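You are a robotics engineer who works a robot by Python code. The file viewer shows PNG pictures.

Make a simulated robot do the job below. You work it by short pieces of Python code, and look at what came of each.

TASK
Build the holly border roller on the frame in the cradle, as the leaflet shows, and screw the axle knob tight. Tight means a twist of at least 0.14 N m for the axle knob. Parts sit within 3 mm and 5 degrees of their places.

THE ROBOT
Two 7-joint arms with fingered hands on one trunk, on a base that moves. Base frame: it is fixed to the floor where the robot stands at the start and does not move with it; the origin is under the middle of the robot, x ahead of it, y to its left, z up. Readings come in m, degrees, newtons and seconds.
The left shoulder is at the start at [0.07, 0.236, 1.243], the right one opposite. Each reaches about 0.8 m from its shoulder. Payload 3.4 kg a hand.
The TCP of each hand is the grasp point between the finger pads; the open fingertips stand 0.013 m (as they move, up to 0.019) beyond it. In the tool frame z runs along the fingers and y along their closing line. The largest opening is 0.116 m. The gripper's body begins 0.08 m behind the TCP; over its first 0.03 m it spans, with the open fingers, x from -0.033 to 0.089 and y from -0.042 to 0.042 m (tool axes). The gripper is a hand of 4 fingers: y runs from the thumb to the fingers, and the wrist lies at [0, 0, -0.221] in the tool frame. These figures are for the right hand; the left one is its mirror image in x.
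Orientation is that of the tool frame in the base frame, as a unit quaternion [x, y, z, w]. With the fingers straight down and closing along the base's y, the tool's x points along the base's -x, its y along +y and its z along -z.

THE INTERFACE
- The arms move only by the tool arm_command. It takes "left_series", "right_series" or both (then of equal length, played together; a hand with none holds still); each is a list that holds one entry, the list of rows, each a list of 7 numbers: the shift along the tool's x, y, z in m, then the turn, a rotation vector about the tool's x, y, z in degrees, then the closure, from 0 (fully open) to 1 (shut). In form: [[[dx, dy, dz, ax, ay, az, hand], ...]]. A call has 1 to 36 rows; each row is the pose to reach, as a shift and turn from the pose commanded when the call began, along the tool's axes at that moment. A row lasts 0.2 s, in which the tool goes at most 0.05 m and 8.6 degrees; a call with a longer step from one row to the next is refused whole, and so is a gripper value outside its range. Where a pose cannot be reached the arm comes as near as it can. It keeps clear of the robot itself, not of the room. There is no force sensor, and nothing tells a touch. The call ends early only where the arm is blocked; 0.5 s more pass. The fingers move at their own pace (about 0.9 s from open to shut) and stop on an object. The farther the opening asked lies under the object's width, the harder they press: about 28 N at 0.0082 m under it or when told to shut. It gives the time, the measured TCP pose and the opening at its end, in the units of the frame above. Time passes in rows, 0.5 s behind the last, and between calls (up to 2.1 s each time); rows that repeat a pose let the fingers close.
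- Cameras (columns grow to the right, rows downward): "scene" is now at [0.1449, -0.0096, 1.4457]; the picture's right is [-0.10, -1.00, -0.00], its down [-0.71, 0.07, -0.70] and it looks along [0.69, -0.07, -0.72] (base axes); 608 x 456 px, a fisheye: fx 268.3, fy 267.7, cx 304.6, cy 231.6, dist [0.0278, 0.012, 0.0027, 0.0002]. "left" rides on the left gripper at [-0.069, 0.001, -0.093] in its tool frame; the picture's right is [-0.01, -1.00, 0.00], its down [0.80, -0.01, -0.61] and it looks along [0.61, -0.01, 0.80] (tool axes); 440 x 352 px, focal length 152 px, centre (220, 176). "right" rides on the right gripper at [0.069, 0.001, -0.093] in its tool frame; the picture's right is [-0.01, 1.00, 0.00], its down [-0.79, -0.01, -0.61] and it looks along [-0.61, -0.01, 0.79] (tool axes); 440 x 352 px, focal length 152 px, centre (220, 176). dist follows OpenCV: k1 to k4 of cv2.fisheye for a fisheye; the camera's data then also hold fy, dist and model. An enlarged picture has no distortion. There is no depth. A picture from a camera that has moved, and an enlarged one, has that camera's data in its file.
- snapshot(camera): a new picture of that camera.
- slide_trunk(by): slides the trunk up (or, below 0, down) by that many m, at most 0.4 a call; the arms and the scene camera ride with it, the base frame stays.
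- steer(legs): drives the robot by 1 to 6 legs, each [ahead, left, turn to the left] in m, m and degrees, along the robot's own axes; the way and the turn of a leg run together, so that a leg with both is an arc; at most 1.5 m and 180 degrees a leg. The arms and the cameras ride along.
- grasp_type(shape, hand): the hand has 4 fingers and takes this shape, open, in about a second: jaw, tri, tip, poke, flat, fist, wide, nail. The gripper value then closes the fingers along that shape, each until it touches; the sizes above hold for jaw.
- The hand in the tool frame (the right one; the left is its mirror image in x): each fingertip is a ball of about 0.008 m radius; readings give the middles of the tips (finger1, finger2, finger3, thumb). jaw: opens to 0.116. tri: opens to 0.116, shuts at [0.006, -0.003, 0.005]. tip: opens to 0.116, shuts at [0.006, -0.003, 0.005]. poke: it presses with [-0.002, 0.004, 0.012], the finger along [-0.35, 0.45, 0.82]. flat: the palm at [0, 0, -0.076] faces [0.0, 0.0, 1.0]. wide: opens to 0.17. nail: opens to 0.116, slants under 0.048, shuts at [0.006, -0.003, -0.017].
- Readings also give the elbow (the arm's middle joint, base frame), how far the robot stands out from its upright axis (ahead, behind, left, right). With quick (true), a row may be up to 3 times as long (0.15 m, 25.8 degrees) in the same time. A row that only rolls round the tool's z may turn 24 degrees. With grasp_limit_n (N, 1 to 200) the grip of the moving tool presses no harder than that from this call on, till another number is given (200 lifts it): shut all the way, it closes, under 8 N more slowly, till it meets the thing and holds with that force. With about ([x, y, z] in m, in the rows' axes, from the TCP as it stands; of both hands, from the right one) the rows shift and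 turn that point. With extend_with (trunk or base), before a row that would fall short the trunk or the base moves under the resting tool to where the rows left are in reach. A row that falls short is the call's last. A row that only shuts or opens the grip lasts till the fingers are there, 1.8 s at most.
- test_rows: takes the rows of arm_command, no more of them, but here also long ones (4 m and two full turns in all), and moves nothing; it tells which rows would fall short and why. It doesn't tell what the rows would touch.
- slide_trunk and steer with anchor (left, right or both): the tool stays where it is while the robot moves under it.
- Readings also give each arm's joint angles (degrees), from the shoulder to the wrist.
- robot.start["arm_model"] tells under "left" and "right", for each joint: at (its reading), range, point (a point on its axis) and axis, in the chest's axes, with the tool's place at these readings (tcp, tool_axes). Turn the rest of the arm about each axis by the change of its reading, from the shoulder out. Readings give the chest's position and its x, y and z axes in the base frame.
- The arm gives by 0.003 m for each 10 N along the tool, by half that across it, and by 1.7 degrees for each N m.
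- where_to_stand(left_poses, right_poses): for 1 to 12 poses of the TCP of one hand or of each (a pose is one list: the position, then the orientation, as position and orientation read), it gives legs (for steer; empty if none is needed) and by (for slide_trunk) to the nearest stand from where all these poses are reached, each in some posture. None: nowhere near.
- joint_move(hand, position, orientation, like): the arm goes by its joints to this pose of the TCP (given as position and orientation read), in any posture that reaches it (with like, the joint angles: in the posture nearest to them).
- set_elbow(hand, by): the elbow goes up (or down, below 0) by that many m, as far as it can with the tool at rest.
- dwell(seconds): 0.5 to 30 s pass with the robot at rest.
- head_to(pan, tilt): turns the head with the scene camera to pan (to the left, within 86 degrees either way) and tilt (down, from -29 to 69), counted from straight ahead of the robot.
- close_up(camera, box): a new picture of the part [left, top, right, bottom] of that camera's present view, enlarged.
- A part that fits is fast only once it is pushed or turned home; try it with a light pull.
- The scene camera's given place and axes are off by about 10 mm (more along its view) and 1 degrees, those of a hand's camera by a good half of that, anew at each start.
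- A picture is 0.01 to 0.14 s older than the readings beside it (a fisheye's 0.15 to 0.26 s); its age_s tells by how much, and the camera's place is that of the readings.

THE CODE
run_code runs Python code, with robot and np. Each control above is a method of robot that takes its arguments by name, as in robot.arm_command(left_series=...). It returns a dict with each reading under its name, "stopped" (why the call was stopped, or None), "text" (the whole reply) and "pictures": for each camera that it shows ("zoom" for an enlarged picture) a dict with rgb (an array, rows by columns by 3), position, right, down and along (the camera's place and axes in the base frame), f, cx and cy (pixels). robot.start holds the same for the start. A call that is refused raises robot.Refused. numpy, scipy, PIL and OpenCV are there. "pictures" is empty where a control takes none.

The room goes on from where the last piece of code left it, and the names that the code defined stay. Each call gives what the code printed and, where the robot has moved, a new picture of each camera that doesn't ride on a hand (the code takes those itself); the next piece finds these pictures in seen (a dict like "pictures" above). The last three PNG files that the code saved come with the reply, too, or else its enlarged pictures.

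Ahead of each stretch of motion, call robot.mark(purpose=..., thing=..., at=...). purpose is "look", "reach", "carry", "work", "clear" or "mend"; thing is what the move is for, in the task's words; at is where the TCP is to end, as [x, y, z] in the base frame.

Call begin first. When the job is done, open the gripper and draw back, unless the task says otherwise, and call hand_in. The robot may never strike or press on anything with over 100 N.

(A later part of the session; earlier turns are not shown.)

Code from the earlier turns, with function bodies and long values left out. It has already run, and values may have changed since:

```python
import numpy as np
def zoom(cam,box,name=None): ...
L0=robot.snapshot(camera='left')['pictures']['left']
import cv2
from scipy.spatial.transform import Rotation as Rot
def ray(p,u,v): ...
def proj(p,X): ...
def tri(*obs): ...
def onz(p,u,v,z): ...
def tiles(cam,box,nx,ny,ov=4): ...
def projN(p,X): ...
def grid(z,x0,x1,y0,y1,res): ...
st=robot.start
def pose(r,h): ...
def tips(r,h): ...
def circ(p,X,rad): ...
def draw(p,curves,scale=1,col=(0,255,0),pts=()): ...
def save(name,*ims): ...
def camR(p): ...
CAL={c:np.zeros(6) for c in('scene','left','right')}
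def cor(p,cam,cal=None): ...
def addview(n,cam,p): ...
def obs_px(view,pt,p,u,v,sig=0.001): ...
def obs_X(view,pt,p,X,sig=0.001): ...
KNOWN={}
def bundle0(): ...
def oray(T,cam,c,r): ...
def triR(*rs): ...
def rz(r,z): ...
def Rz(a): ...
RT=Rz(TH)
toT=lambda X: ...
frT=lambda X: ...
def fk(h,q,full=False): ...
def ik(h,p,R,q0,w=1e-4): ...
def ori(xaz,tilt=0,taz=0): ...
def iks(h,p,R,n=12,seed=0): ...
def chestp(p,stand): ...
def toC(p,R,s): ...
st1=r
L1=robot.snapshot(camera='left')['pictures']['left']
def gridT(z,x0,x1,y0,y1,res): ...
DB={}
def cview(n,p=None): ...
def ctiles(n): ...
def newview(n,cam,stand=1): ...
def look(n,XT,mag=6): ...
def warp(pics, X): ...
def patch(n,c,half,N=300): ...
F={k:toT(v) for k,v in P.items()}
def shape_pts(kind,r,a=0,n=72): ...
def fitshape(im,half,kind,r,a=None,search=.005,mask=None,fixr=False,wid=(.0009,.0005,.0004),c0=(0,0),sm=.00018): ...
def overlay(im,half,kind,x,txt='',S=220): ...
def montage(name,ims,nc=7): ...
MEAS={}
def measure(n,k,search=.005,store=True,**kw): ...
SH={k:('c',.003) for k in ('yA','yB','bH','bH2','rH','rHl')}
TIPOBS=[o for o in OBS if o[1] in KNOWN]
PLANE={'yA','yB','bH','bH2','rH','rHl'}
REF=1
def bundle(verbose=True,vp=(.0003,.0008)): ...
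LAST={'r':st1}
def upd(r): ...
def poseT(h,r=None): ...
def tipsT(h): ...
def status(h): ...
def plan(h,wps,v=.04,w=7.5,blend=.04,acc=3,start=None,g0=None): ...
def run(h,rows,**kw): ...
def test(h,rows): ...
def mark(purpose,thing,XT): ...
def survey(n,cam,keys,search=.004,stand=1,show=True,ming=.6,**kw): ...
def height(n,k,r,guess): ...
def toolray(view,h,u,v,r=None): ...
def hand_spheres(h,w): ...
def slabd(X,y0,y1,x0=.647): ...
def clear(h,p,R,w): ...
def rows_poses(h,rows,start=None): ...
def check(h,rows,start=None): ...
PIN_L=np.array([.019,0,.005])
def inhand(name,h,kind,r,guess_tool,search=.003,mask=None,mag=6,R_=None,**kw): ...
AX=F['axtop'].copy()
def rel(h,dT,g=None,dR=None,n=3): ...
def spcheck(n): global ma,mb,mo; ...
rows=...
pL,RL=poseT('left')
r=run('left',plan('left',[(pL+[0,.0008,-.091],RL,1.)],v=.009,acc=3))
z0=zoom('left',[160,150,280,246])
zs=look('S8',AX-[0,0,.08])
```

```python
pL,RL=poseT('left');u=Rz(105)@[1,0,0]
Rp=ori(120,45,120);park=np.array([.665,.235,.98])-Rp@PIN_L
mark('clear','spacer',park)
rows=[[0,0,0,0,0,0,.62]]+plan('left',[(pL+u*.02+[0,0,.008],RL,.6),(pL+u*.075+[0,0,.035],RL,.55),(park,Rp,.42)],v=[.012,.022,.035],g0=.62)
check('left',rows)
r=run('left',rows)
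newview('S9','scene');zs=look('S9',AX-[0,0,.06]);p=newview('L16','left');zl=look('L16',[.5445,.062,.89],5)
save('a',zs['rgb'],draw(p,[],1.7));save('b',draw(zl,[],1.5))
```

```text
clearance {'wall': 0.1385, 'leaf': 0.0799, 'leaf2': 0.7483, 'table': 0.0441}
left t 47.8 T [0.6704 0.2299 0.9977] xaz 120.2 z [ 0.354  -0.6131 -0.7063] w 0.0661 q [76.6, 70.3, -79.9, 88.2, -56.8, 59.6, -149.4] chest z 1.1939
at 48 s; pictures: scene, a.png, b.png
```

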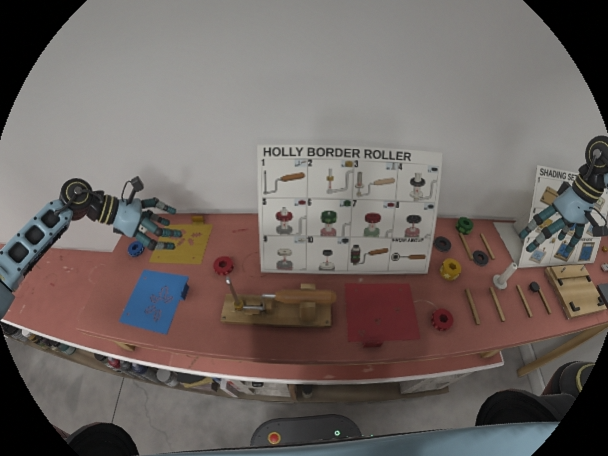

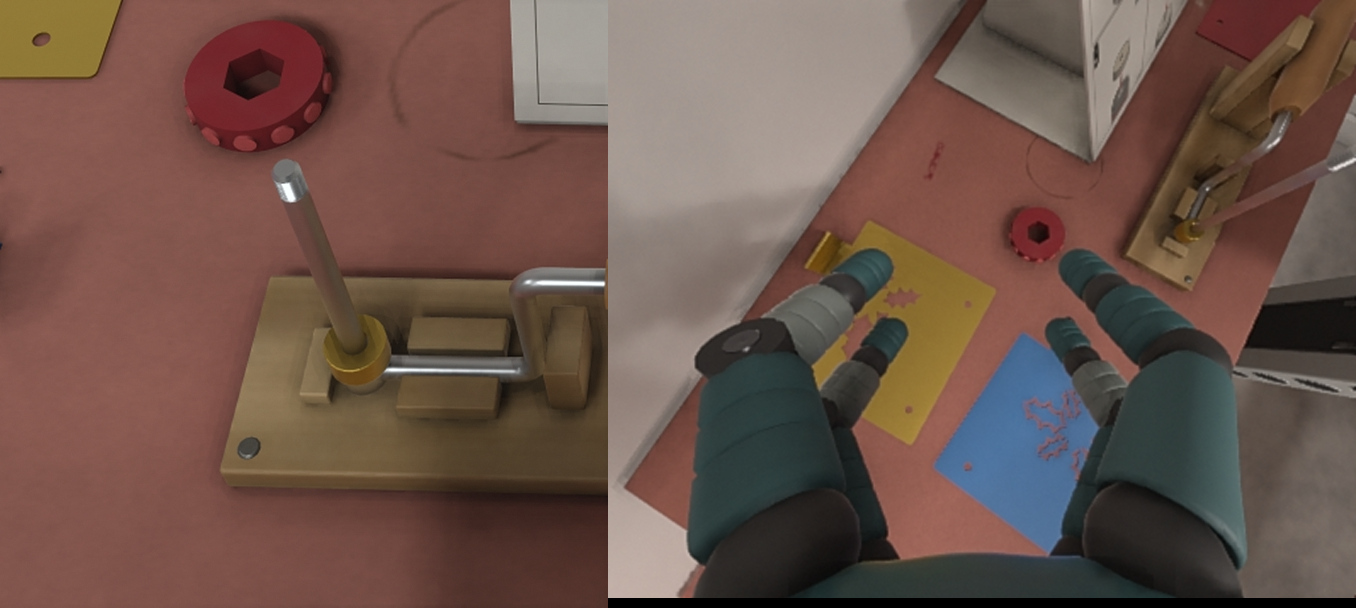

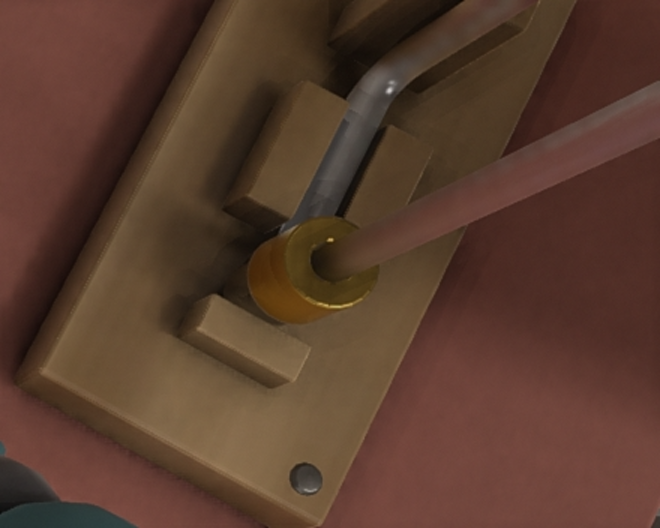

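```python
for n in ('L11','L12','L13','L14'): DB[n]['vs']=2
F['spon']=np.array([.5445,.0618,.892]);SH['spon']=('c',.0099)
ims=survey('L16','left',['red1','yA','yB','bH','scrL','spon','axtop'],search=.004)
ims+=survey('S9','scene',['red1','yA','bH','bH2','scrL','scrR','rH','rHl','red2','k1','k2','green','yel','knob','coretop','spon'],search=.004)
def bundle(verbose=True,vp=(.0008,.0012)):
    cams=['scene','left','right'];ks=sorted({k for n,k in MEAS});vs=sorted({n for n,k in MEAS});sts=sorted({DB[n]['stand'] for n in vs}-{REF})
    ki={k:i for i,k in enumerate(ks)};vi={n:i for i,n in enumerate(vs)}
    o1=18;o2=o1+6*len(vs);o3=o2+3*len(sts);o4=o3+3*len(ks)
    BO=np.array([DB[n]['tiles'][0]['position'] for n in vs],float);BR=np.array([camR(DB[n]['tiles'][0]) for n in vs]);ci=np.array([cams.index(DB[n]['cam']) for n in vs])
    si=np.array([sts.index(DB[n]['stand']) if DB[n]['stand']!=REF else len(sts) for n in vs])
    M=list(MEAS.items());mv=np.array([vi[n] for (n,k),m in M]);mk=np.array([ki[k] for (n,k),m in M]);md=np.array([m['d'] for _,m in M])
    ms=np.array([m.get('sig',(.00008/m['D']+.0002))*(1 if m['good']>.88 else 2.5) for _,m in M])
    pv=np.concatenate([np.array([vp[0]]*3+[vp[1]]*3)*DB[n].get('vs',1) for n in vs])
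    def poses(x,stand=True):
        c=x[:18].reshape(3,6)[ci]+x[o1:o2].reshape(-1,6);O=BO+np.einsum('nij,nj->ni',BR,c[:,:3]);R=BR@Rot.from_rotvec(c[:,3:]).as_matrix()
        if stand:
            s_=np.vstack([x[o2:o3].reshape(-1,3),np.zeros(3)])[si];Q=Rot.from_rotvec(s_*[0,0,1]).as_matrix();O=np.einsum('nij,nj->ni',Q,O)+s_*[1,1,0];R=Q@R
        return O,R
    tv=[vi[o[0]] for o in TIPOBS];tX=np.array([KNOWN[o[1]][0] for o in TIPOBS]);tsg=np.array([1 if KNOWN[o[1]][2]<2 else -1 for o in TIPOBS]);td=np.array([o[2] for o in TIPOBS]);ts=np.array([o[3] for o in TIPOBS])
    def res(x):
        O,Rr=poses(x);X=x[o3:o4].reshape(-1,3)
        w=np.einsum('nji,nj->ni',Rr[mv],X[mk]-O[mv]);w/=np.linalg.norm(w,axis=1)[:,None]
        r=[(np.cross(w,md)/ms[:,None]).ravel()]
        r.append([(X[ki[k]][2]-x[o4])/.0002 for k in PLANE if k in ki])
        r.append(x[:6]/[.007,.007,.012,.012,.012,.012]);r.append(x[6:18]/np.tile([.0035,.0035,.005,.007,.007,.007],2))
        r.append(x[o1:o2]/pv);r.append(x[o2:o3]/np.tile([.005,.005,.008],len(sts)))
        O0,R0_=poses(x,False);dy,dz=x[o4+1:o4+3]
        w=np.einsum('nji,nj->ni',R0_[tv],tX+np.outer(tsg,[0,dy,0])+[0,0,dz]-O0[tv]);w/=np.linalg.norm(w,axis=1)[:,None]
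        r+=[(np.cross(w,td)/ts[:,None]).ravel(),[dy/.002,dz/.003]]
        return np.concatenate(r)
    x0=np.r_[np.concatenate([CAL[c] for c in cams]),np.zeros(o3-o1),np.concatenate([frT(F[k]) for k in ks]),.861,0,0]
    x=x0.copy()
    for it in range(8):
        f=res(x);J=np.stack([(res(x+1e-7*e_)-f)/1e-7 for e_ in np.eye(len(x))],1);W=np.ones(len(f)) if it<2 else (1+(f/2)**2)**-.5
        H=J.T@(J*W[:,None])+np.eye(len(x))*1e2;dx=-np.linalg.solve(H,J.T@(f*W));x+=dx
        if it>2 and np.abs(dx).max()<2e-5: break
    sd=np.sqrt(np.diag(np.linalg.inv(H)));f=res(x)
    for i,c in enumerate(cams):
        CAL[c]=x[6*i:6*i+6].copy()
        if verbose: print(c,(CAL[c][:3]*1e3).round(2),np.degrees(CAL[c][3:]).round(2),'sd',(sd[6*i:6*i+3]*1e3).round(2),np.degrees(sd[6*i+3:6*i+6]).round(2))
    O,Rr=poses(x)
    for n in vs:
        o,R=BO[vi[n]],BR[vi[n]];DB[n]['dp']=np.r_[R.T@(O[vi[n]]-o),Rot.from_matrix(R.T@Rr[vi[n]]).as_rotvec()]-CAL[DB[n]['cam']]
        d=x[o1+6*vi[n]:][:6]
        if verbose>1: print('  ',n,(d[:3]*1e3).round(2),np.degrees(d[3:]).round(2))
    for k in ks: F[k]=toT(x[o3+3*ki[k]:][:3])
    e=np.linalg.norm(f[:3*len(M)].reshape(-1,3),axis=1)
    if verbose: print('stand',x[o2:o3],'zt',x[o4].round(5),sd[o4].round(5),'cost',round(f@f/2,1),'n',len(M),'worst',[(M[i][0],float(round(e[i],1))) for i in np.argsort(-e)[:4]])
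    return {k:sd[o3+3*ki[k]:][:3] for k in ks}
sdv=bundle(2)
for k in ('axtop','spon','red1','red2','k1','k2','green','knob','coretop','cap','scrL','yel'): print(k,F[k],(sdv[k]*1e3).round(1))
F['corehex']=F['coretop']-[0,0,.0012];SH['corehex']=('h',.01)
for n in ('R2','R3','S9'):
    m=measure(n,'corehex',search=.002,store=False);ims.append(m['im']);print(n,m['a'],m['r'],m['good'])
for k in ('red1','red2','k1','k2','green'): print(k,[round(float(m['a']),1) for (n,kk),m in MEAS.items() if kk==k])
montage('a',ims,9)
```

```text
scene [ -8.97   5.51 -13.22] [-0.96 -0.69 -0.48] sd [1.06 1.16 1.2 ] [0.09 0.08 0.06]
left [ 1.8 -7.4  3.4] [-0.56  0.44  0.47] sd [0.46 0.65 0.99] [0.07 0.07 0.08]
right [-0.28 -1.75 -3.96] [ 0.03 -0.24 -0.35] sd [0.99 1.04 1.25] [0.1  0.09 0.08]
   L0 [-0.74 -0.25 -0.2 ] [0.02 0.02 0.  ]
   L1 [-0.11 -1.09 -0.34] [ 0.02  0.13 -0.15]
   L10 [0.45 0.23 0.24] [-0.03 -0.   -0.01]
   L11 [-1.17  0.1   0.08] [ 0.02 -0.03  0.03]
   L12 [ 0.66 -0.6   0.72] [-0.04  0.   -0.04]
   L13 [-1.63 -0.65 -0.01] [ 0.04 -0.04  0.06]
   L14 [-0.21 -0.93 -0.38] [ 0.05 -0.01 -0.03]
   L16 [ 0.33  0.17 -0.63] [-0.    0.02  0.  ]
   L2 [0.33 0.   0.53] [-0.01 -0.02 -0.01]
   L3 [0.22 0.15 0.05] [-0.01 -0.    0.02]
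   L6 [-0.  0. -0.] [-0. -0.  0.]
   R0 [-0.43  0.03 -0.22] [ 0.02 -0.02 -0.02]
   R1 [-0.41 -0.17 -0.2 ] [ 0.01 -0.01 -0.02]
   R2 [-0.44  2.25  0.18] [0.03 0.13 0.01]
   R3 [ 0.95 -0.08  0.32] [-0.03  0.02  0.03]
   S0 [-0.4  0.  -0. ] [-0.02 -0.03  0.  ]
   S1 [-0.27 -1.51  1.28] [ 0.09 -0.4  -0.47]
   S3 [ 0.09 -0.02  0.07] [-0.    0.01  0.  ]
   S4 [ 0.07  0.08 -0.08] [0.   0.02 0.  ]
   S6 [ 0.1   0.05 -0.1 ] [0.   0.01 0.01]
   S9 [ 0.05  0.05 -0.03] [0.   0.01 0.  ]
stand [ 0.0005 -0.0002 -0.0005] zt 0.86025 0.00096 cost 24.9 n 164 worst [(('S1', 'red1'), 0.7), (('S0', 'coretop'), 0.5), (('S1', 'rH'), 0.5), (('S0', 'scrL'), 0.5)]
axtop [0.5447 0.0618 0.9927] [0.5 0.5 1. ]
spon [0.5448 0.0616 0.8908] [0.6 0.7 1.1]
red1 [0.6624 0.126  0.8728] [0.5 0.5 1. ]
red2 [ 0.5125 -0.3969  0.8727] [0.7 0.8 1. ]
k1 [ 0.7439 -0.4712  0.8687] [0.8 0.9 1. ]
k2 [ 0.6907 -0.581   0.8685] [1.  1.  1.1]
green [ 0.8112 -0.5717  0.8868] [1.  1.  1.1]
knob [ 0.5766 -0.7324  0.8744] [1.2 1.3 1.3]
coretop [ 0.6068 -0.6146  0.9386] [1.  1.  1.1]
cap [0.7882 0.4304 0.868 ] [0.8 1.  1. ]
scrL [0.518  0.0941 0.8708] [0.5 0.6 1. ]
yel [ 0.6486 -0.4588  0.8869] [0.8 0.8 1. ]
R2 43.00263126094089 0.010057331632175232 0.8958333333333334
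R3 42.98331085815558 0.010076982977323328 0.9479166666666666
S9 43.63008878997053 0.009802444503046967 0.7708333333333334
red1 [33.1, 32.3, 33.0, 33.0, 32.9, 33.1, 33.0, 32.9, 33.0, 32.8, 32.9]
red2 [41.7, 41.6, 42.3, 41.6, 41.8, 41.8, 41.8, 42.3, 42.0, 41.8]
k1 [16.9, 15.7, 17.4, 16.1, 16.4, 17.1, 16.3]
k2 [41.2, 41.0, 41.0, 41.4, 40.9]
green [15.9, 16.4, 15.7, 15.6, 15.6]
at 48 s; pictures: a.png
```

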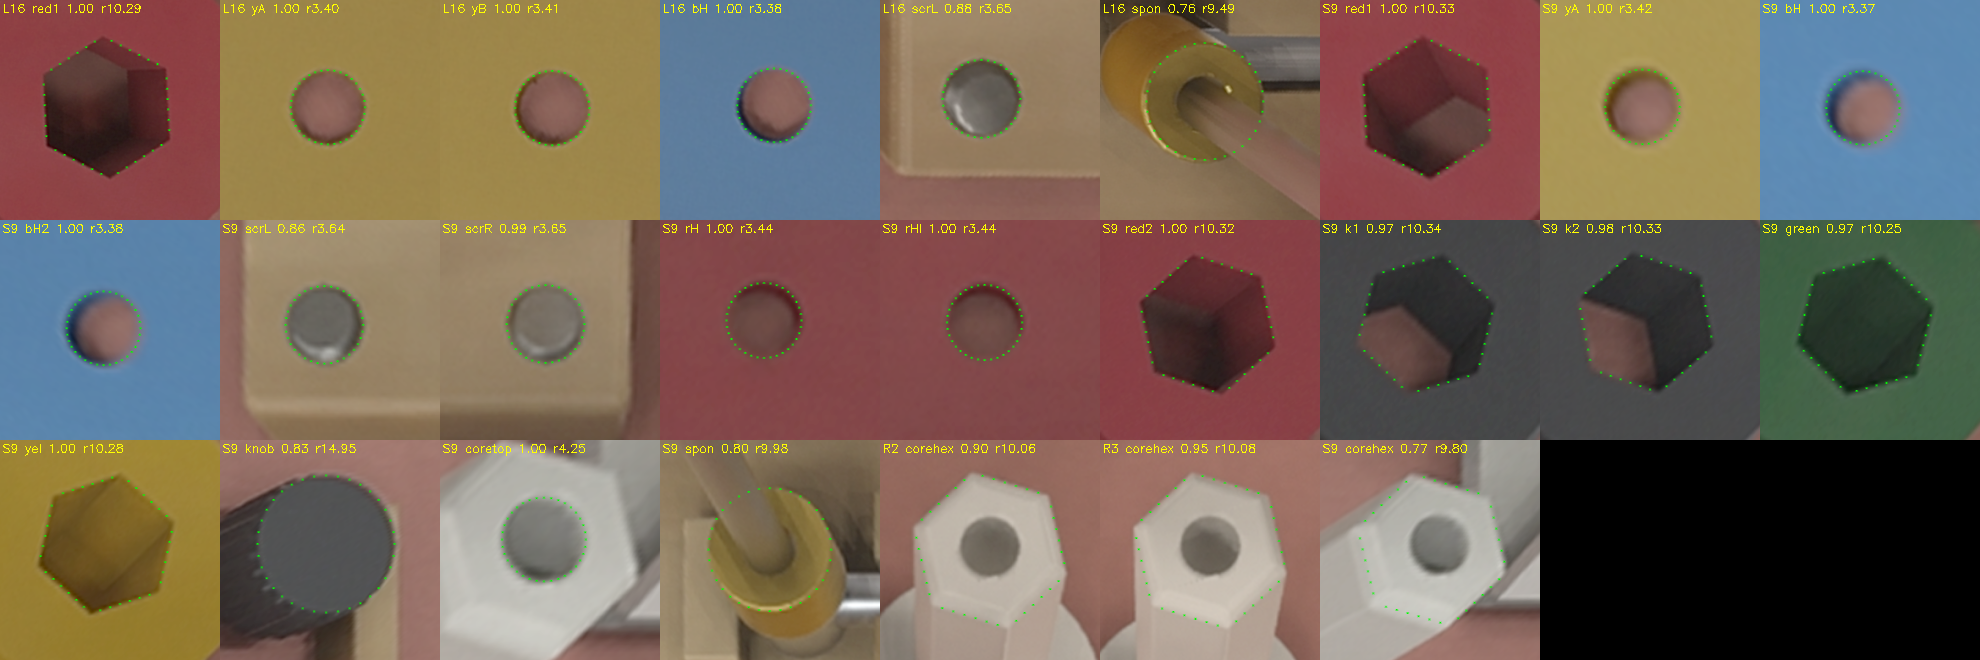

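```python
cs=cview('S9',zs);cl=cview('L16',DB['L16']['full'])
def onX(p,u,v,X):
    o,d=ray(p,u,v);o=toT(o);d=toT(d);return o+d*(X-o[0])/d[0]
print('crank top',onX(cs,528,282,.5447),'crank bottom',onX(cs,530,365,.5447),'wood start',onX(cs,604,281,.5447))
zh=look('S9',[.545,-.08,.94],4);ch=cview('S9',zh);save('a',zh['rgb'])
ZT=.8588
OB={'crank':('cap',[.5447,.002,.877],[.5447,.002,.932],.004),'rod':('cap',[.5447,.002,.932],[.5447,-.02,.932],.004),'handle':('cap',[.5447,-.035,.932],[.5447,-.125,.932],.016),
'post':('cap',[.525,-.09,.93],[.565,-.09,.93],.018),'axle':('cap',[.5447,.0618,.88],[.5447,.0618,.989],.004),
'yel':('cyl',F['yel'],.026),'k1':('cyl',F['k1'],.026),'k2':('cyl',F['k2'],.026),'green':('cyl',F['green'],.026),'red1':('cyl',F['red1'],.026),'red2':('cyl',F['red2'],.026),
'knob':('cyl',F['knob'],.0155),'blue':('cyl',F['blue'],.026),'cap':('cyl',F['cap'],.024),'core':('cyl',F['coretop'],.012)}
G=gridT(ZT+.006,0.46,0.86,-0.85,-0.42,0.0004);save('b',warp(ctiles('R2'),G))
PIN_R=np.array([-.019,0,.005]);STAND=[*toT(LAST['r']['chest position']),5.8];print(STAND)
def rori(taz,tilt=45): return ori(taz+180,tilt,taz)
qn=np.array([70,60,-75,90,-90,60,-90.])
for nm,X,taz in (('core',[.6068,-.6146,.93],193),('core',[.6068,-.6146,.93],253),('ax',[.5447,.0618,1.08],225),('ax',[.5447,.0618,1.08],253),('ax',[.5447,.0618,1.08],280),('axlo',[.5447,.0618,.92],225),('axlo',[.5447,.0618,.92],253),('axlo',[.5447,.0618,.92],280),
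  ('k1',F['k1'],200),('k2',F['k2'],200),('green',F['green'],180),('red2',F['red2'],260)):
    R=rori(taz);q,e=ik('right',*toC(np.array(X)-R@PIN_R,R,STAND),qn);print(nm,taz,q.round(0),round(e,4))
```

```text
crank top [0.5447 0.0012 0.9312] crank bottom [0.5447 0.0069 0.8776] wood start [ 0.5447 -0.022   0.9325]
[np.float64(0.15331351353050032), np.float64(-0.10101468491725885), np.float64(1.1938999999999997), 5.8]
core 193 [  83.  115. -102.  105.  -67.   31. -124.] 0.0
core 253 [ 168.  118. -145.   76.  -81.   97. -170.] 0.0425
ax 225 [  85.   11.  -76.  117. -128.   83.  -27.] 0.0
ax 253 [  85.   21.  -75.  114. -109.   64.  -63.] 0.0
ax 280 [  82.   20.  -71.  101.  -83.   64. -107.] 0.0
axlo 225 [  57.   14.  -83.  114. -158.   76.  -33.] 0.0
axlo 253 [  61.   22.  -81.  111. -132.   54.  -67.] 0.0
axlo 280 [  66.   22.  -81.   98.  -94.   51. -116.] 0.0
k1 200 [ 58.  81. -81.  93. -95.  23. -92.] 0.0
k2 200 [  63.   92.  -92.   87.  -48.   23. -142.] 0.0
green 180 [  63.   71.  -78.   71. -100.   29.  -81.] 0.0
red2 260 [ 127.  118. -143.  116.  -69.   67. -170.] 0.0
at 48 s; pictures: a.png, b.png
```

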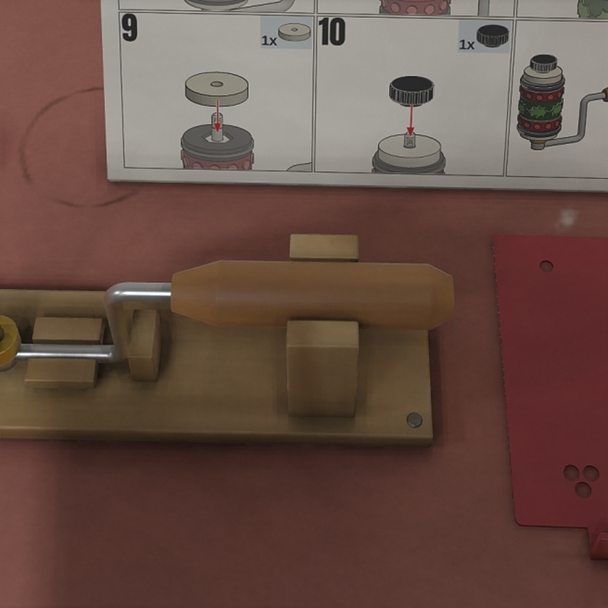

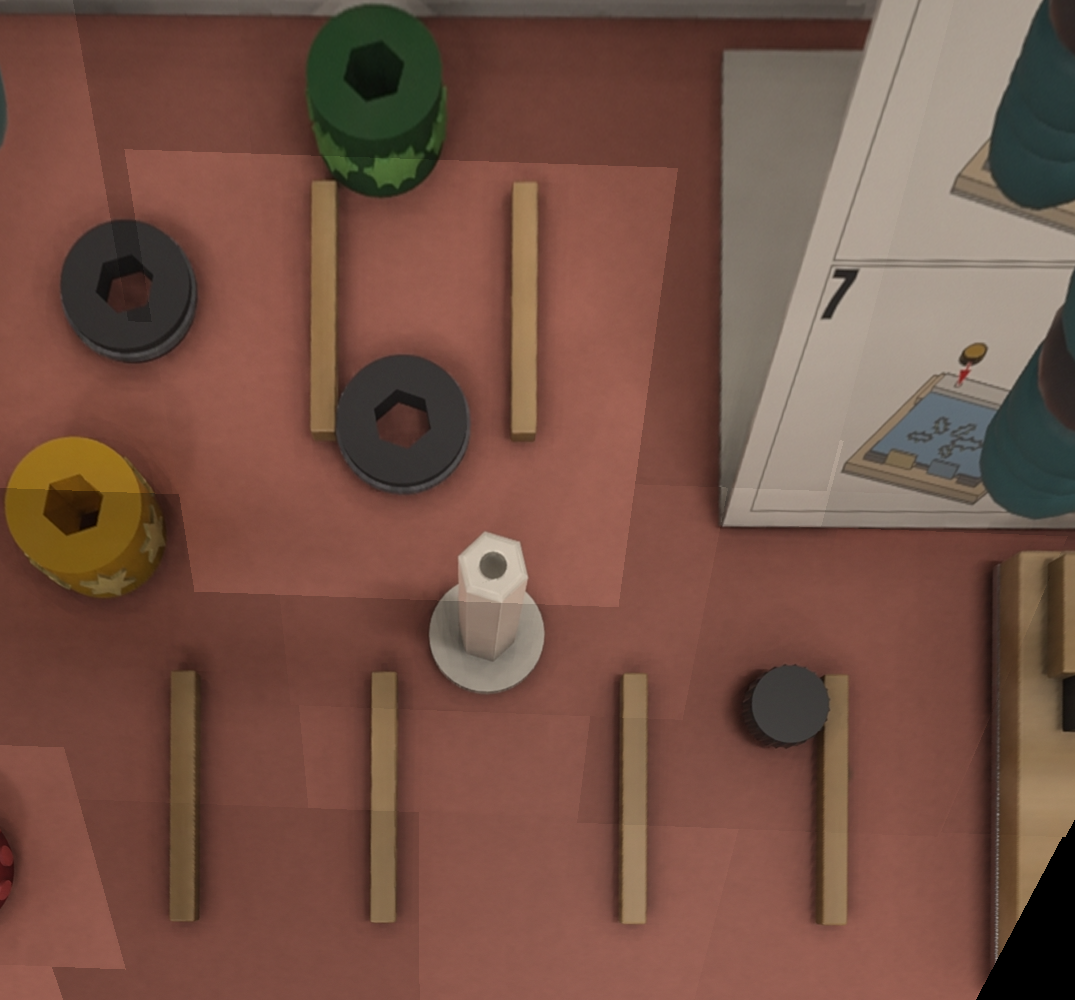

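```python
for i,(y,x0,x1) in enumerate(((-.5496,.687,.788),(-.630,.687,.788),(-.4936,.492,.592),(-.5736,.492,.592),(-.6736,.491,.591),(-.754,.490,.590))):
    OB['s%d'%(i+1)]=('box',[x0,y-.005,ZT],[x1,y+.005,ZT+.007])
OB['tray']=('box',[.46,-1.0,ZT],[.635,-.812,ZT+.03])
def obd(o,X):
    if o[0]=='cap':
        a,b=np.array(o[1]),np.array(o[2]);t=np.clip((X-a)@(b-a)/((b-a)@(b-a)),0,1);return np.linalg.norm(X-a-t[:,None]*(b-a),axis=1)-o[3]
    if o[0]=='cyl':
        dr=np.linalg.norm(X[:,:2]-o[1][:2],axis=1)-o[2];dz=X[:,2]-o[1][2];return np.where((dr>0)&(dz>0),np.hypot(dr,dz),np.maximum(dr,dz))
    return np.linalg.norm(np.maximum(0,np.maximum(np.array(o[1])-X,X-np.array(o[2]))),axis=1)
def clear(h,p,R,w,skip=()):
    S=hand_spheres(h,w);X=np.array(p)+S[:,:3]@R.T;r=S[:,3]
    o=dict(wall=(.861-X[:,0]-r).min(),leaf=(slabd(X,-.394,.026)-r).min(),leaf2=(slabd(X,-1.02,-.709,.650)-r).min(),table=(X[:,2]-r-ZT)[S[:,2]<-.02].min())
    for k,v in OB.items():
        if k not in skip: o[k]=(obd(v,X)-r).min()
    return o
def check(h,rows,start=None,skip=(),lim=.025,load=None):
    o={}
    for p,R,g in rows_poses(h,rows,start):
        c=clear(h,p,R,.116*(1-g),skip)
        if load is not None:
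            X=p+np.array(load)[:,:3]@R.T;r=np.array(load)[:,3]
            c['L_leaf']=(slabd(X,-.394,.026)-r).min();c['L_leaf2']=(slabd(X,-1.02,-.709,.65)-r).min()
            for k,v in OB.items():
                if k not in skip: c['L_'+k]=(obd(v,X)-r).min()
        for k,v in c.items(): o[k]=round(float(min(o.get(k,9),v)),4)
    print('clearance',{k:v for k,v in o.items() if v<lim})
qR=np.array(LAST['r']['right_joint angles']);pR,RR=poseT('right')
for taz in (133,193):
    R=rori(taz);X=np.array([.6068,-.6146,.93]);q=qR.copy()
    for sgn in (1,-1):
        tot=((taz+180-178)*sgn)%360*sgn;q=qR.copy()
        for s_ in np.linspace(.1,1,10):
            Rm=ori(178+tot*s_,45*s_,taz);q,e=ik('right',*toC(pR+(X+[0,0,.05]-R@PIN_R-pR)*s_,Rm,STAND),q)
        print(taz,tot,q.round(0),round(e,4))
    print({k:round(float(v),3) for k,v in clear('right',X-R@PIN_R,R,.036).items() if v<.03})
```

```text
133 135 [  46.  109.  -62.  124. -135.   63.    1.] 0.0
133 -225 [  95.  107. -102.  124.   40.  -73.  170.] 0.0
{'core': 0.006}
193 195 [  85.  118.  -94.  107.  -70.   39. -119.] 0.0
193 -165 [ 10. 130. -57. 107.  27.  22. 170.] 0.0
{'core': 0.006}
at 48 s; pictures: none, as the robot has not moved
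```

```python
Rc=rori(133);CT=F['coretop'].copy();hov=CT+[0,0,.018]-Rc@PIN_R
pR,RR=poseT('right')
rows=plan('right',[((pR+hov)/2+[0,0,.012],ori(178+70,24,133),.35),(hov+[0,0,.02],Rc,.68),(hov,Rc,.68)],v=[.03,.03,.012],w=8);check('right',rows);test('right',rows)
```

```text
clearance {'core': 0.0152}
23 rows: every row is in reach
right fingertips at the last pose, as now bent (base frame): [[0.768, -0.453, 0.983], [0.744, -0.44, 0.956], [0.806, -0.323, 0.956], [0.83, -0.336, 0.983]]
at 48 s; pictures: scene
```

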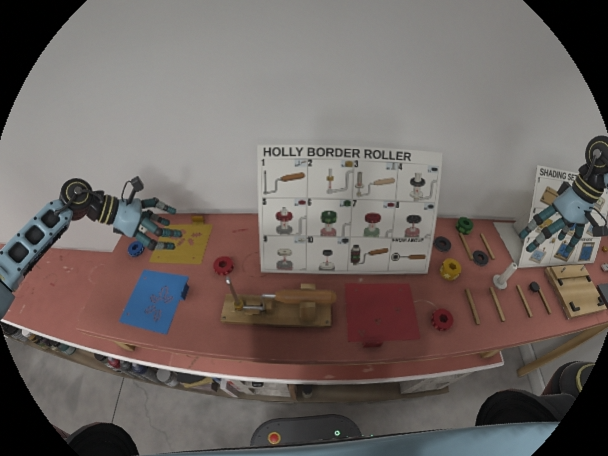

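```python
mark('reach','hex core',hov)
r=run('right',rows);print(np.array(r['right_fingertips']))
p=newview('R4','right')
ims=survey('R4','right',['coretop','k1','k2','green','knob','yel','red2'],search=.005)
sdv=bundle(1)
zt=zoom('right',[165,140,270,224]);DB['R4']['tiles'].append(zt);ct=cview('R4',zt);pR,RR=poseT('right')
nomt=lambda w:np.array([[x,y*(w/2+.008),.005] for x in(-.019,.019) for y in(-1,1)])
save('a',draw(p,[],1.7),draw(ct,[circ(ct,frT(pR+RR@t),.008) for t in nomt(r['right_grip_width'])],1.7,pts=[proj(ct,frT(pR+RR@PIN_R))]));montage('b',ims,7)
print('cam in tool',RR.T@(toT(ct['position'])-pR),'pinch',pR+RR@PIN_R,'core',F['coretop'])
```

```text
right t 52.8 T [ 0.6136 -0.623   0.973 ] xaz -47.0 z [ 0.4813 -0.5142 -0.7099] w 0.037 q [43.4, 108.5, -63.2, 124.0, -138.2, 61.3, 3.9] chest z 1.1918
[[ 0.0187  0.0269  0.0038]
 [-0.0196  0.026   0.0049]
 [-0.0196 -0.0275  0.0045]
 [ 0.019  -0.0268  0.0051]]
dropped R4 k2
dropped R4 yel
scene [ -8.88   5.17 -12.91] [-0.97 -0.72 -0.51] sd [0.98 1.08 1.05] [0.08 0.07 0.05]
left [ 1.69 -7.39  3.29] [-0.56  0.47  0.43] sd [0.45 0.65 0.96] [0.07 0.06 0.06]
right [ 0.27 -1.1  -3.7 ] [ 0.04 -0.23 -0.39] sd [0.6  0.67 1.07] [0.07 0.06 0.06]
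stand [ 0.0007  0.     -0.0004] zt 0.86059 0.00091 cost 25.8 n 168 worst [(('S1', 'red1'), 0.7), (('R1', 'knob'), 0.6), (('S0', 'coretop'), 0.6), (('S0', 'scrL'), 0.5)]
cam in tool [ 0.0725  0.0014 -0.0958] pinch [ 0.6068 -0.6157  0.9561] core [ 0.6074 -0.614   0.939 ]
at 53 s; pictures: scene, a.png, b.png
```

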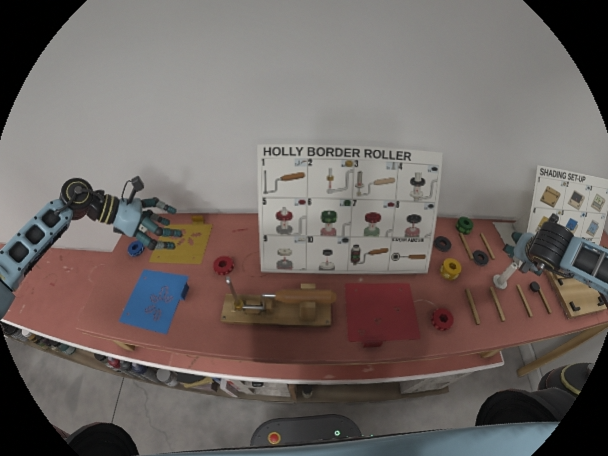

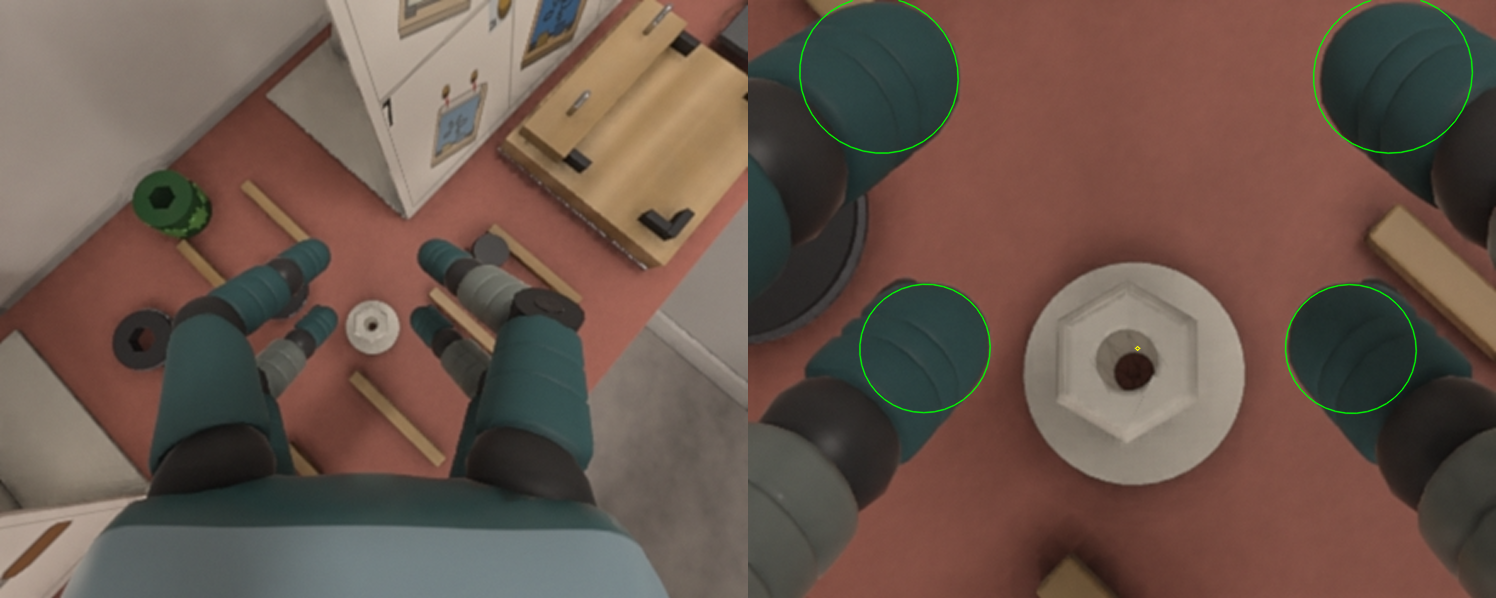

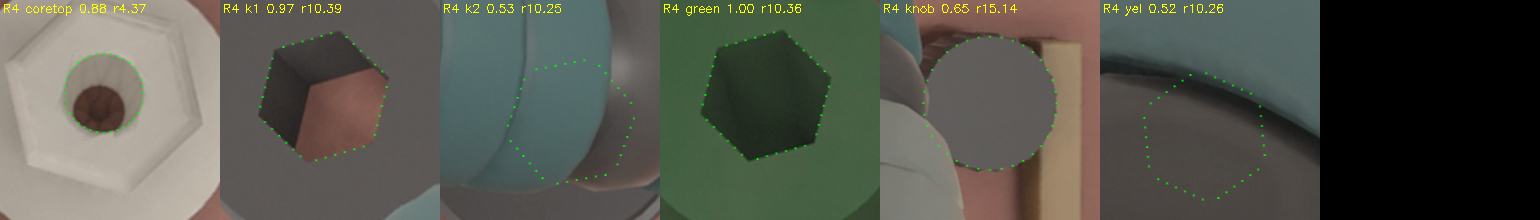

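```python
PIN={'left':PIN_L,'right':PIN_R}
PINCAM={'right':camR(ct).T@(frT(pR+RR@PIN_R)-ct['position'])}
Mc=np.array([[-0.01,-1,0],[.80,-.01,-.61],[.61,-.01,.80]]).T
_R=np.mean([poseT('left',rr)[1].T@RT.T@camR(cor(pp,'left')) for rr,pp in ((st,L0),(st1,L1),(LAST['r'],DB['L16']['full']))],0)
PINCAM['left']=_R.T@(PIN_L-np.array([-.0715,-.0014,-.0858]));print(PINCAM)
def pinch(n):
    c=cview(n);return toT(c['position']+camR(c)@PINCAM[DB[n]['cam']])
def goto_pinch(h,dT,Rn=None,via=None,g=None,v=.007,acc=2,pt=None,w=5):
    p,R=poseT(h);Rn=R if Rn is None else Rn;pt=PIN[h] if pt is None else pt;e=p+R@pt+np.array(dT)-Rn@pt
    wps=([(e+np.array(via),Rn,g)] if via is not None else [])+[(e,Rn,g)]
    return plan(h,wps,v=v,acc=acc,w=w),e
m=measure('R4','coretop',search=.002,store=False);d=m['X']-[0,0,.010]-pinch('R4');print(d)
TILT={'right':42.3,'left':45}
rows,e=goto_pinch('right',d,rori(133,42.3),via=[0,0,.016]);check('right',rows)
mark('reach','hex core',e);r=run('right',rows)
newview('R5','right');zt=zoom('right',[178,160,258,224]);DB['R5']['tiles'].append(zt)
m=measure('R5','coretop',search=.003,store=False);print('core-pinch',m['X']-pinch('R5'),m['r'],m['good'])
save('a',draw(zt,[],1.7,pts=[proj(cview('R5',zt),frT(pinch('R5')))]),m['im'])
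```

```text
{'right': array([-0.0003,  0.0115,  0.1356]), 'left': array([-0.0028,  0.0155,  0.1272])}
[ 0.0006  0.0018 -0.0271]
clearance {'core': 0.0056}
right t 54.3 T [ 0.6126 -0.6213  0.946 ] xaz -46.9 z [ 0.4627 -0.4921 -0.7374] w 0.037 q [41.7, 106.0, -64.9, 121.6, -139.2, 59.6, 4.9] chest z 1.1918
core-pinch [0.0006 0.0004 0.0096] 0.0045341180608592475 0.9166666666666666
at 54 s; pictures: scene, a.png
```

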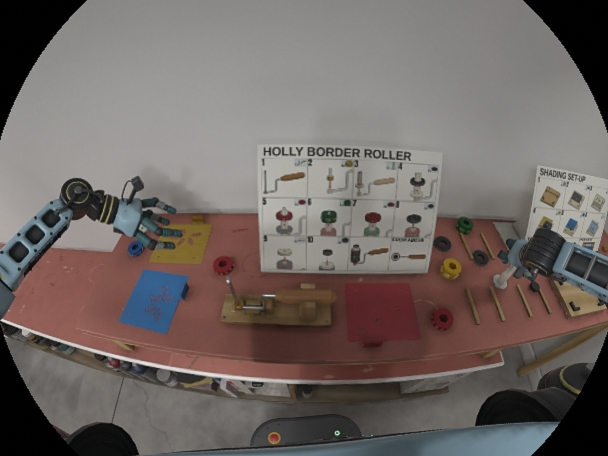

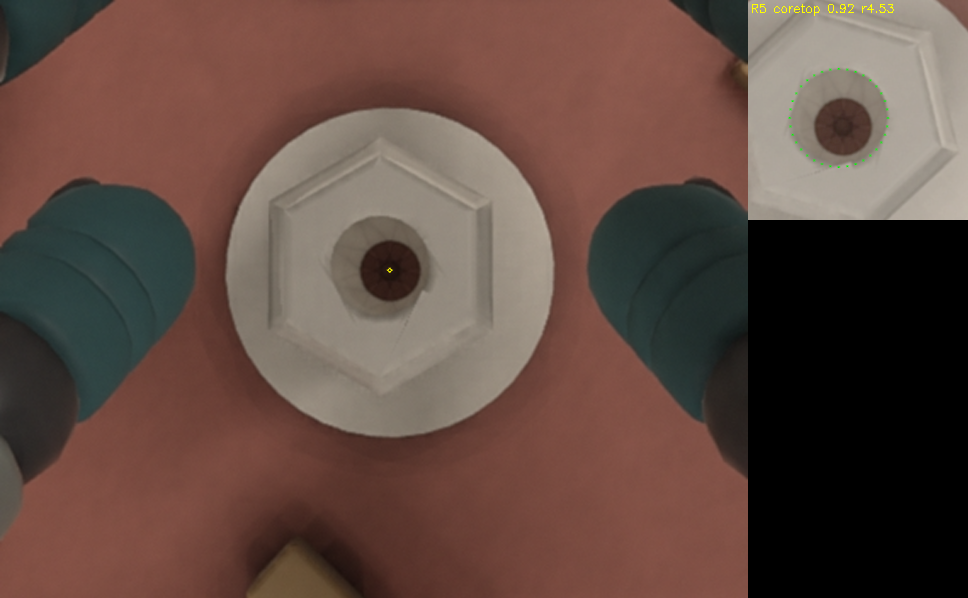

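```python
mark('reach','hex core',poseT('right')[0])
d=[.0007,.0006,0]
rows=rel('right',d,g=.76,n=1)+rel('right',d,g=.93,n=1)
r=run('right',rows,grasp_limit_n=15);print(np.array(r['right_fingertips']))
mark('carry','hex core',[.545,.05,1.1])
r=run('right',rel('right',[0,0,.012],n=3));print(np.array(r['right_fingertips']))
def corecheck(n,show=True):
    global mt,mf
    if n not in DB: newview(n,'right')
    pc=pinch(n);F['_t']=pc+[0,0,.0096];SH['_t']=('h',.01);F['_f']=pc+[0,0,.0096-.076];SH['_f']=('c',.0225);F['_b']=pc+[0,0,.0096-.080];SH['_b']=('c',.0043)
    z_=look(n,F['_t']);mt=measure(n,'_t',search=.003,store=False);mf=measure(n,'_f',search=.004,store=False);mb=measure(n,'_b',search=.003,store=False)
    v=(mt['X']-mf['X'])/.076;print('top',mt['X'],round(mt['r'],5),round(mt['a'],1),mt['good'],'flange',mf['X'],round(mf['r'],5),mf['good'],'bore',mb['X'],round(mb['r'],5),mb['good'],'lean deg',np.degrees(v[:2]),'cam',toT(cview(n)['position']))
    save('a',draw(z_,[],2),mt['im'],mf['im'],mb['im'])
corecheck('R6')
```

```text
right t 56.2 T [ 0.6142 -0.6202  0.9469] xaz -46.9 z [ 0.4627 -0.4921 -0.7374] w 0.013 q [41.7, 105.7, -64.7, 121.6, -139.1, 59.9, 4.9] chest z 1.1918
[[ 0.0189  0.0035  0.    ]
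 [-0.0191  0.016   0.0049]
 [-0.0196 -0.0143  0.0045]
 [ 0.019  -0.0072  0.0011]]
right t 58.1 T [ 0.6163 -0.6213  0.9596] xaz -46.9 z [ 0.4627 -0.4921 -0.7374] w 0.013 q [42.4, 106.5, -63.2, 121.9, -137.0, 60.7, 3.1] chest z 1.1918
[[ 0.0189  0.0035  0.    ]
 [-0.0191  0.016   0.0049]
 [-0.0196 -0.0143  0.0045]
 [ 0.019  -0.0072  0.0011]]
top [ 0.6089 -0.6142  0.9504] 0.00993 43.5 1.0 flange [ 0.6093 -0.6134  0.8744] 0.02313 0.4895833333333333 bore [ 0.6094 -0.6134  0.8704] 0.0043 1.0 lean deg [-0.3091 -0.5909] cam [ 0.6079 -0.6142  1.0769]
at 58 s; pictures: scene, a.png
```

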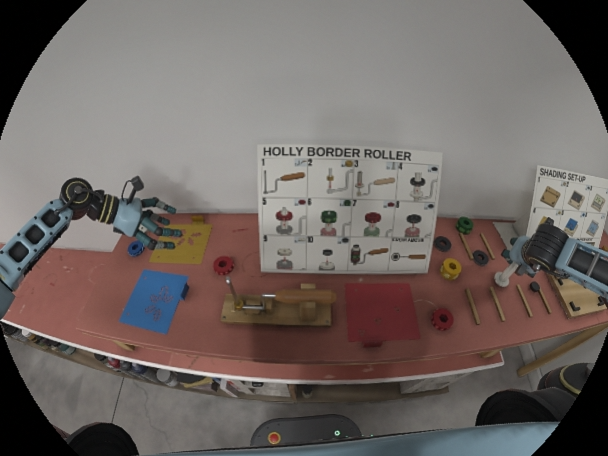

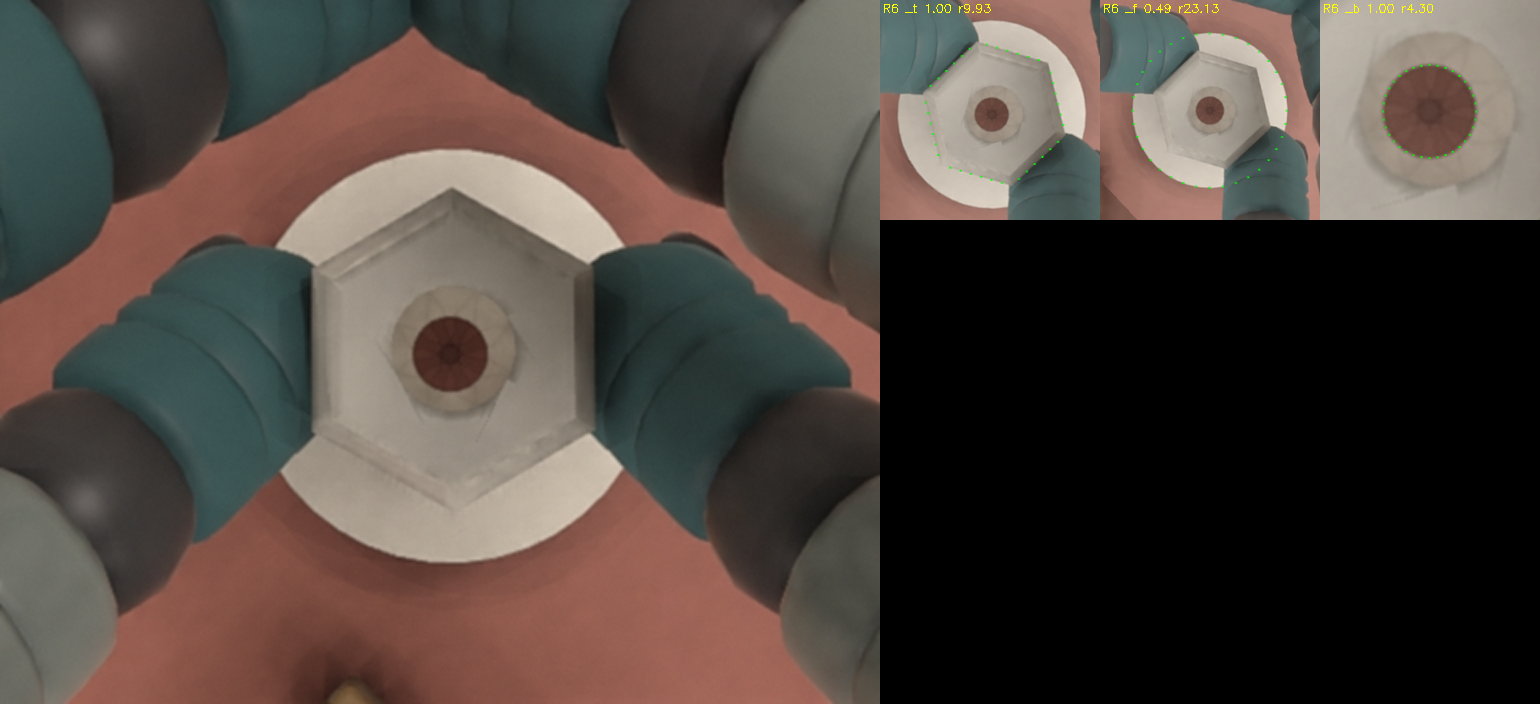

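```python
pR,RR=poseT('right');AX=F['axtop'].copy()
axc=(mt['X']-mb['X']);axc/=np.linalg.norm(axc);ax_t=RR.T@axc
bot_t=PIN_R+RR.T@(mb['X']-pinch('R6'));print(bot_t)
def upright(R,a_t):
    a=R@a_t;w=np.cross(a,[0,0,1]);return Rot.from_rotvec(w).as_matrix()@R
Rf=upright(Rz(255-133)@RR,ax_t)
e=AX+[0,0,.012]-Rf@bot_t
load=[[*(bot_t+ax_t*t),r_] for t,r_ in ((.004,.023),(.03,.012),(.06,.012))]
Rm=Rz(45)@RR;Rm2=Rz(105)@RR
rows=plan('right',[(pR+[-.005,.01,.06],Rz(8)@RR,None),([.575,-.40,1.09],Rm,None),([.55,-.06,1.125],Rm2,None),(e+[0,0,.022],Rf,None),(e,Rf,None)],v=[.025,.04,.042,.03,.01],w=7)
check('right',rows,skip=('core',),load=load);test('right',rows)
```

```text
Traceback (most recent call last):
  File "code57", line 3, in <module>
    axc=(mt['X']-mb['X']);axc/=np.linalg.norm(axc);ax_t=RR.T@axc
                 ^^
NameError: name 'mb' is not defined
at 58 s; pictures: none, as the robot has not moved
```

```python
mb=measure('R6','_b',search=.003,store=False)
pR,RR=poseT('right');AX=F['axtop'].copy()
axc=(mt['X']-mb['X']);axc/=np.linalg.norm(axc);ax_t=RR.T@axc
bot_t=PIN_R+RR.T@(mb['X']-pinch('R6'));print(bot_t)
def upright(R,a_t):
    a=R@a_t;w=np.cross(a,[0,0,1]);return Rot.from_rotvec(w).as_matrix()@R
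Rf=upright(Rz(255-133)@RR,ax_t)
e=AX+[0,0,.012]-Rf@bot_t
load=[[*(bot_t+ax_t*t),r_] for t,r_ in ((.004,.023),(.03,.012),(.06,.012))]
Rm=Rz(45)@RR;Rm2=Rz(105)@RR
rows=plan('right',[(pR+[-.005,.01,.06],Rz(8)@RR,None),([.575,-.40,1.09],Rm,None),([.55,-.06,1.125],Rm2,None),(e+[0,0,.022],Rf,None),(e,Rf,None)],v=[.025,.04,.042,.03,.01],w=7)
check('right',rows,skip=('core',),load=load);test('right',rows)
```

```text
[-0.0666  0.0002  0.0568]
clearance {'L_axle': -0.007, 'L_s4': 0.0179}
27 rows: right hand would fall short: row 8, 9, 10, 11, 12, 13, 14, 15, 16, 17, 18, 19, 20, 21, 22, 23, 24, 25, 26, 27 (row 8: joint 4 at its end (1 is at the shoulder); short by 0.02 m and 3.0 degrees; another posture of the arm reaches the last pose; with extend_with the robot looks for a place from which the rows are in reach)
right fingertips at the last pose, as now bent (base frame): [[0.496, 0.263, 1.102], [0.51, 0.24, 1.073], [0.479, 0.237, 1.073], [0.485, 0.263, 1.101]]
at 58 s; pictures: scene
```

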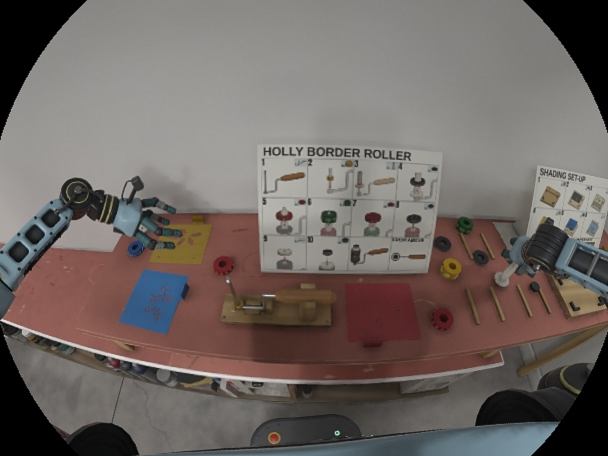

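```python
load=[[*(bot_t+ax_t*t),r_] for t,r_ in ((.02,.023),(.03,.012),(.06,.012))]
rows=plan('right',[(pR+[.012,0,.06],Rz(15)@RR,None),([.665,-.50,1.085],Rz(50)@RR,None),([.665,-.30,1.11],Rz(85)@RR,None),([.59,-.03,1.125],Rz(118)@RR,None),(e+[0,0,.022],Rf,None),(e,Rf,None)],v=[.025,.04,.042,.042,.03,.01],w=7)
check('right',rows,skip=('core',),load=load,lim=.05);test('right',rows)
```

```text
clearance {'L_axle': 0.009, 'L_k2': 0.0446, 'L_s4': 0.0268, 'L_s5': 0.0424}
29 rows: every row is in reach
right fingertips at the last pose, as now bent (base frame): [[0.496, 0.263, 1.102], [0.51, 0.24, 1.073], [0.479, 0.237, 1.073], [0.485, 0.263, 1.101]]
at 58 s; pictures: scene
```

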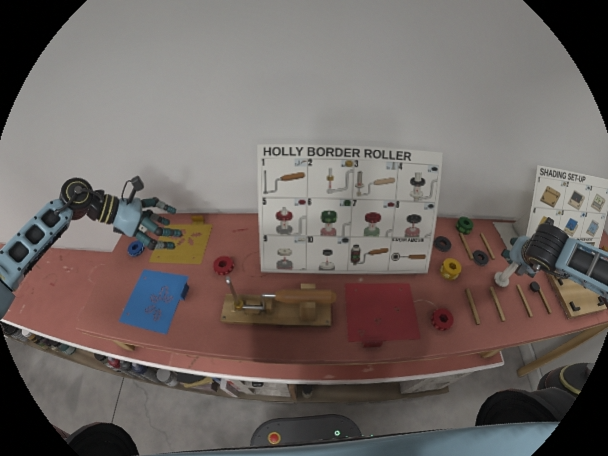

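```python
mark('carry','hex core',e)
r=run('right',rows);print(np.array(r['right_fingertips']))
OB.pop('core')
for key in list(MEAS):
    if key[1]=='coretop': MEAS[(key[0],'coretop_old')]=MEAS.pop(key)
F['coretop_old']=F['coretop'].copy()
corecheck('R7');mb=measure('R7','_b',search=.003,store=False)
p=DB['R7']['full'];save('b',draw(p,[],1.7),cv2.resize(patch('R7',mb['X'],.010,400),(600,600)))
```

```text
right t 65.0 T [0.5469 0.0723 1.0894] xaz 74.9 z [ 0.184   0.6508 -0.7366] w 0.013 q [73.4, 15.2, -63.9, 112.1, -113.6, 75.7, -69.3] chest z 1.1912
[[ 0.0189  0.0035  0.    ]
 [-0.0191  0.016   0.0049]
 [-0.019  -0.0132  0.0034]
 [ 0.019  -0.0072  0.0011]]
top [0.5446 0.0635 1.0816] 0.00993 45.4 1.0 flange [0.5439 0.0635 1.0056] 0.0229 0.4791666666666667 bore [0.5438 0.0638 1.0016] 0.00435 0.8541666666666666 lean deg [ 0.5351 -0.0327] cam [0.5443 0.0622 1.2081]
at 65 s; pictures: scene, a.png, b.png
```

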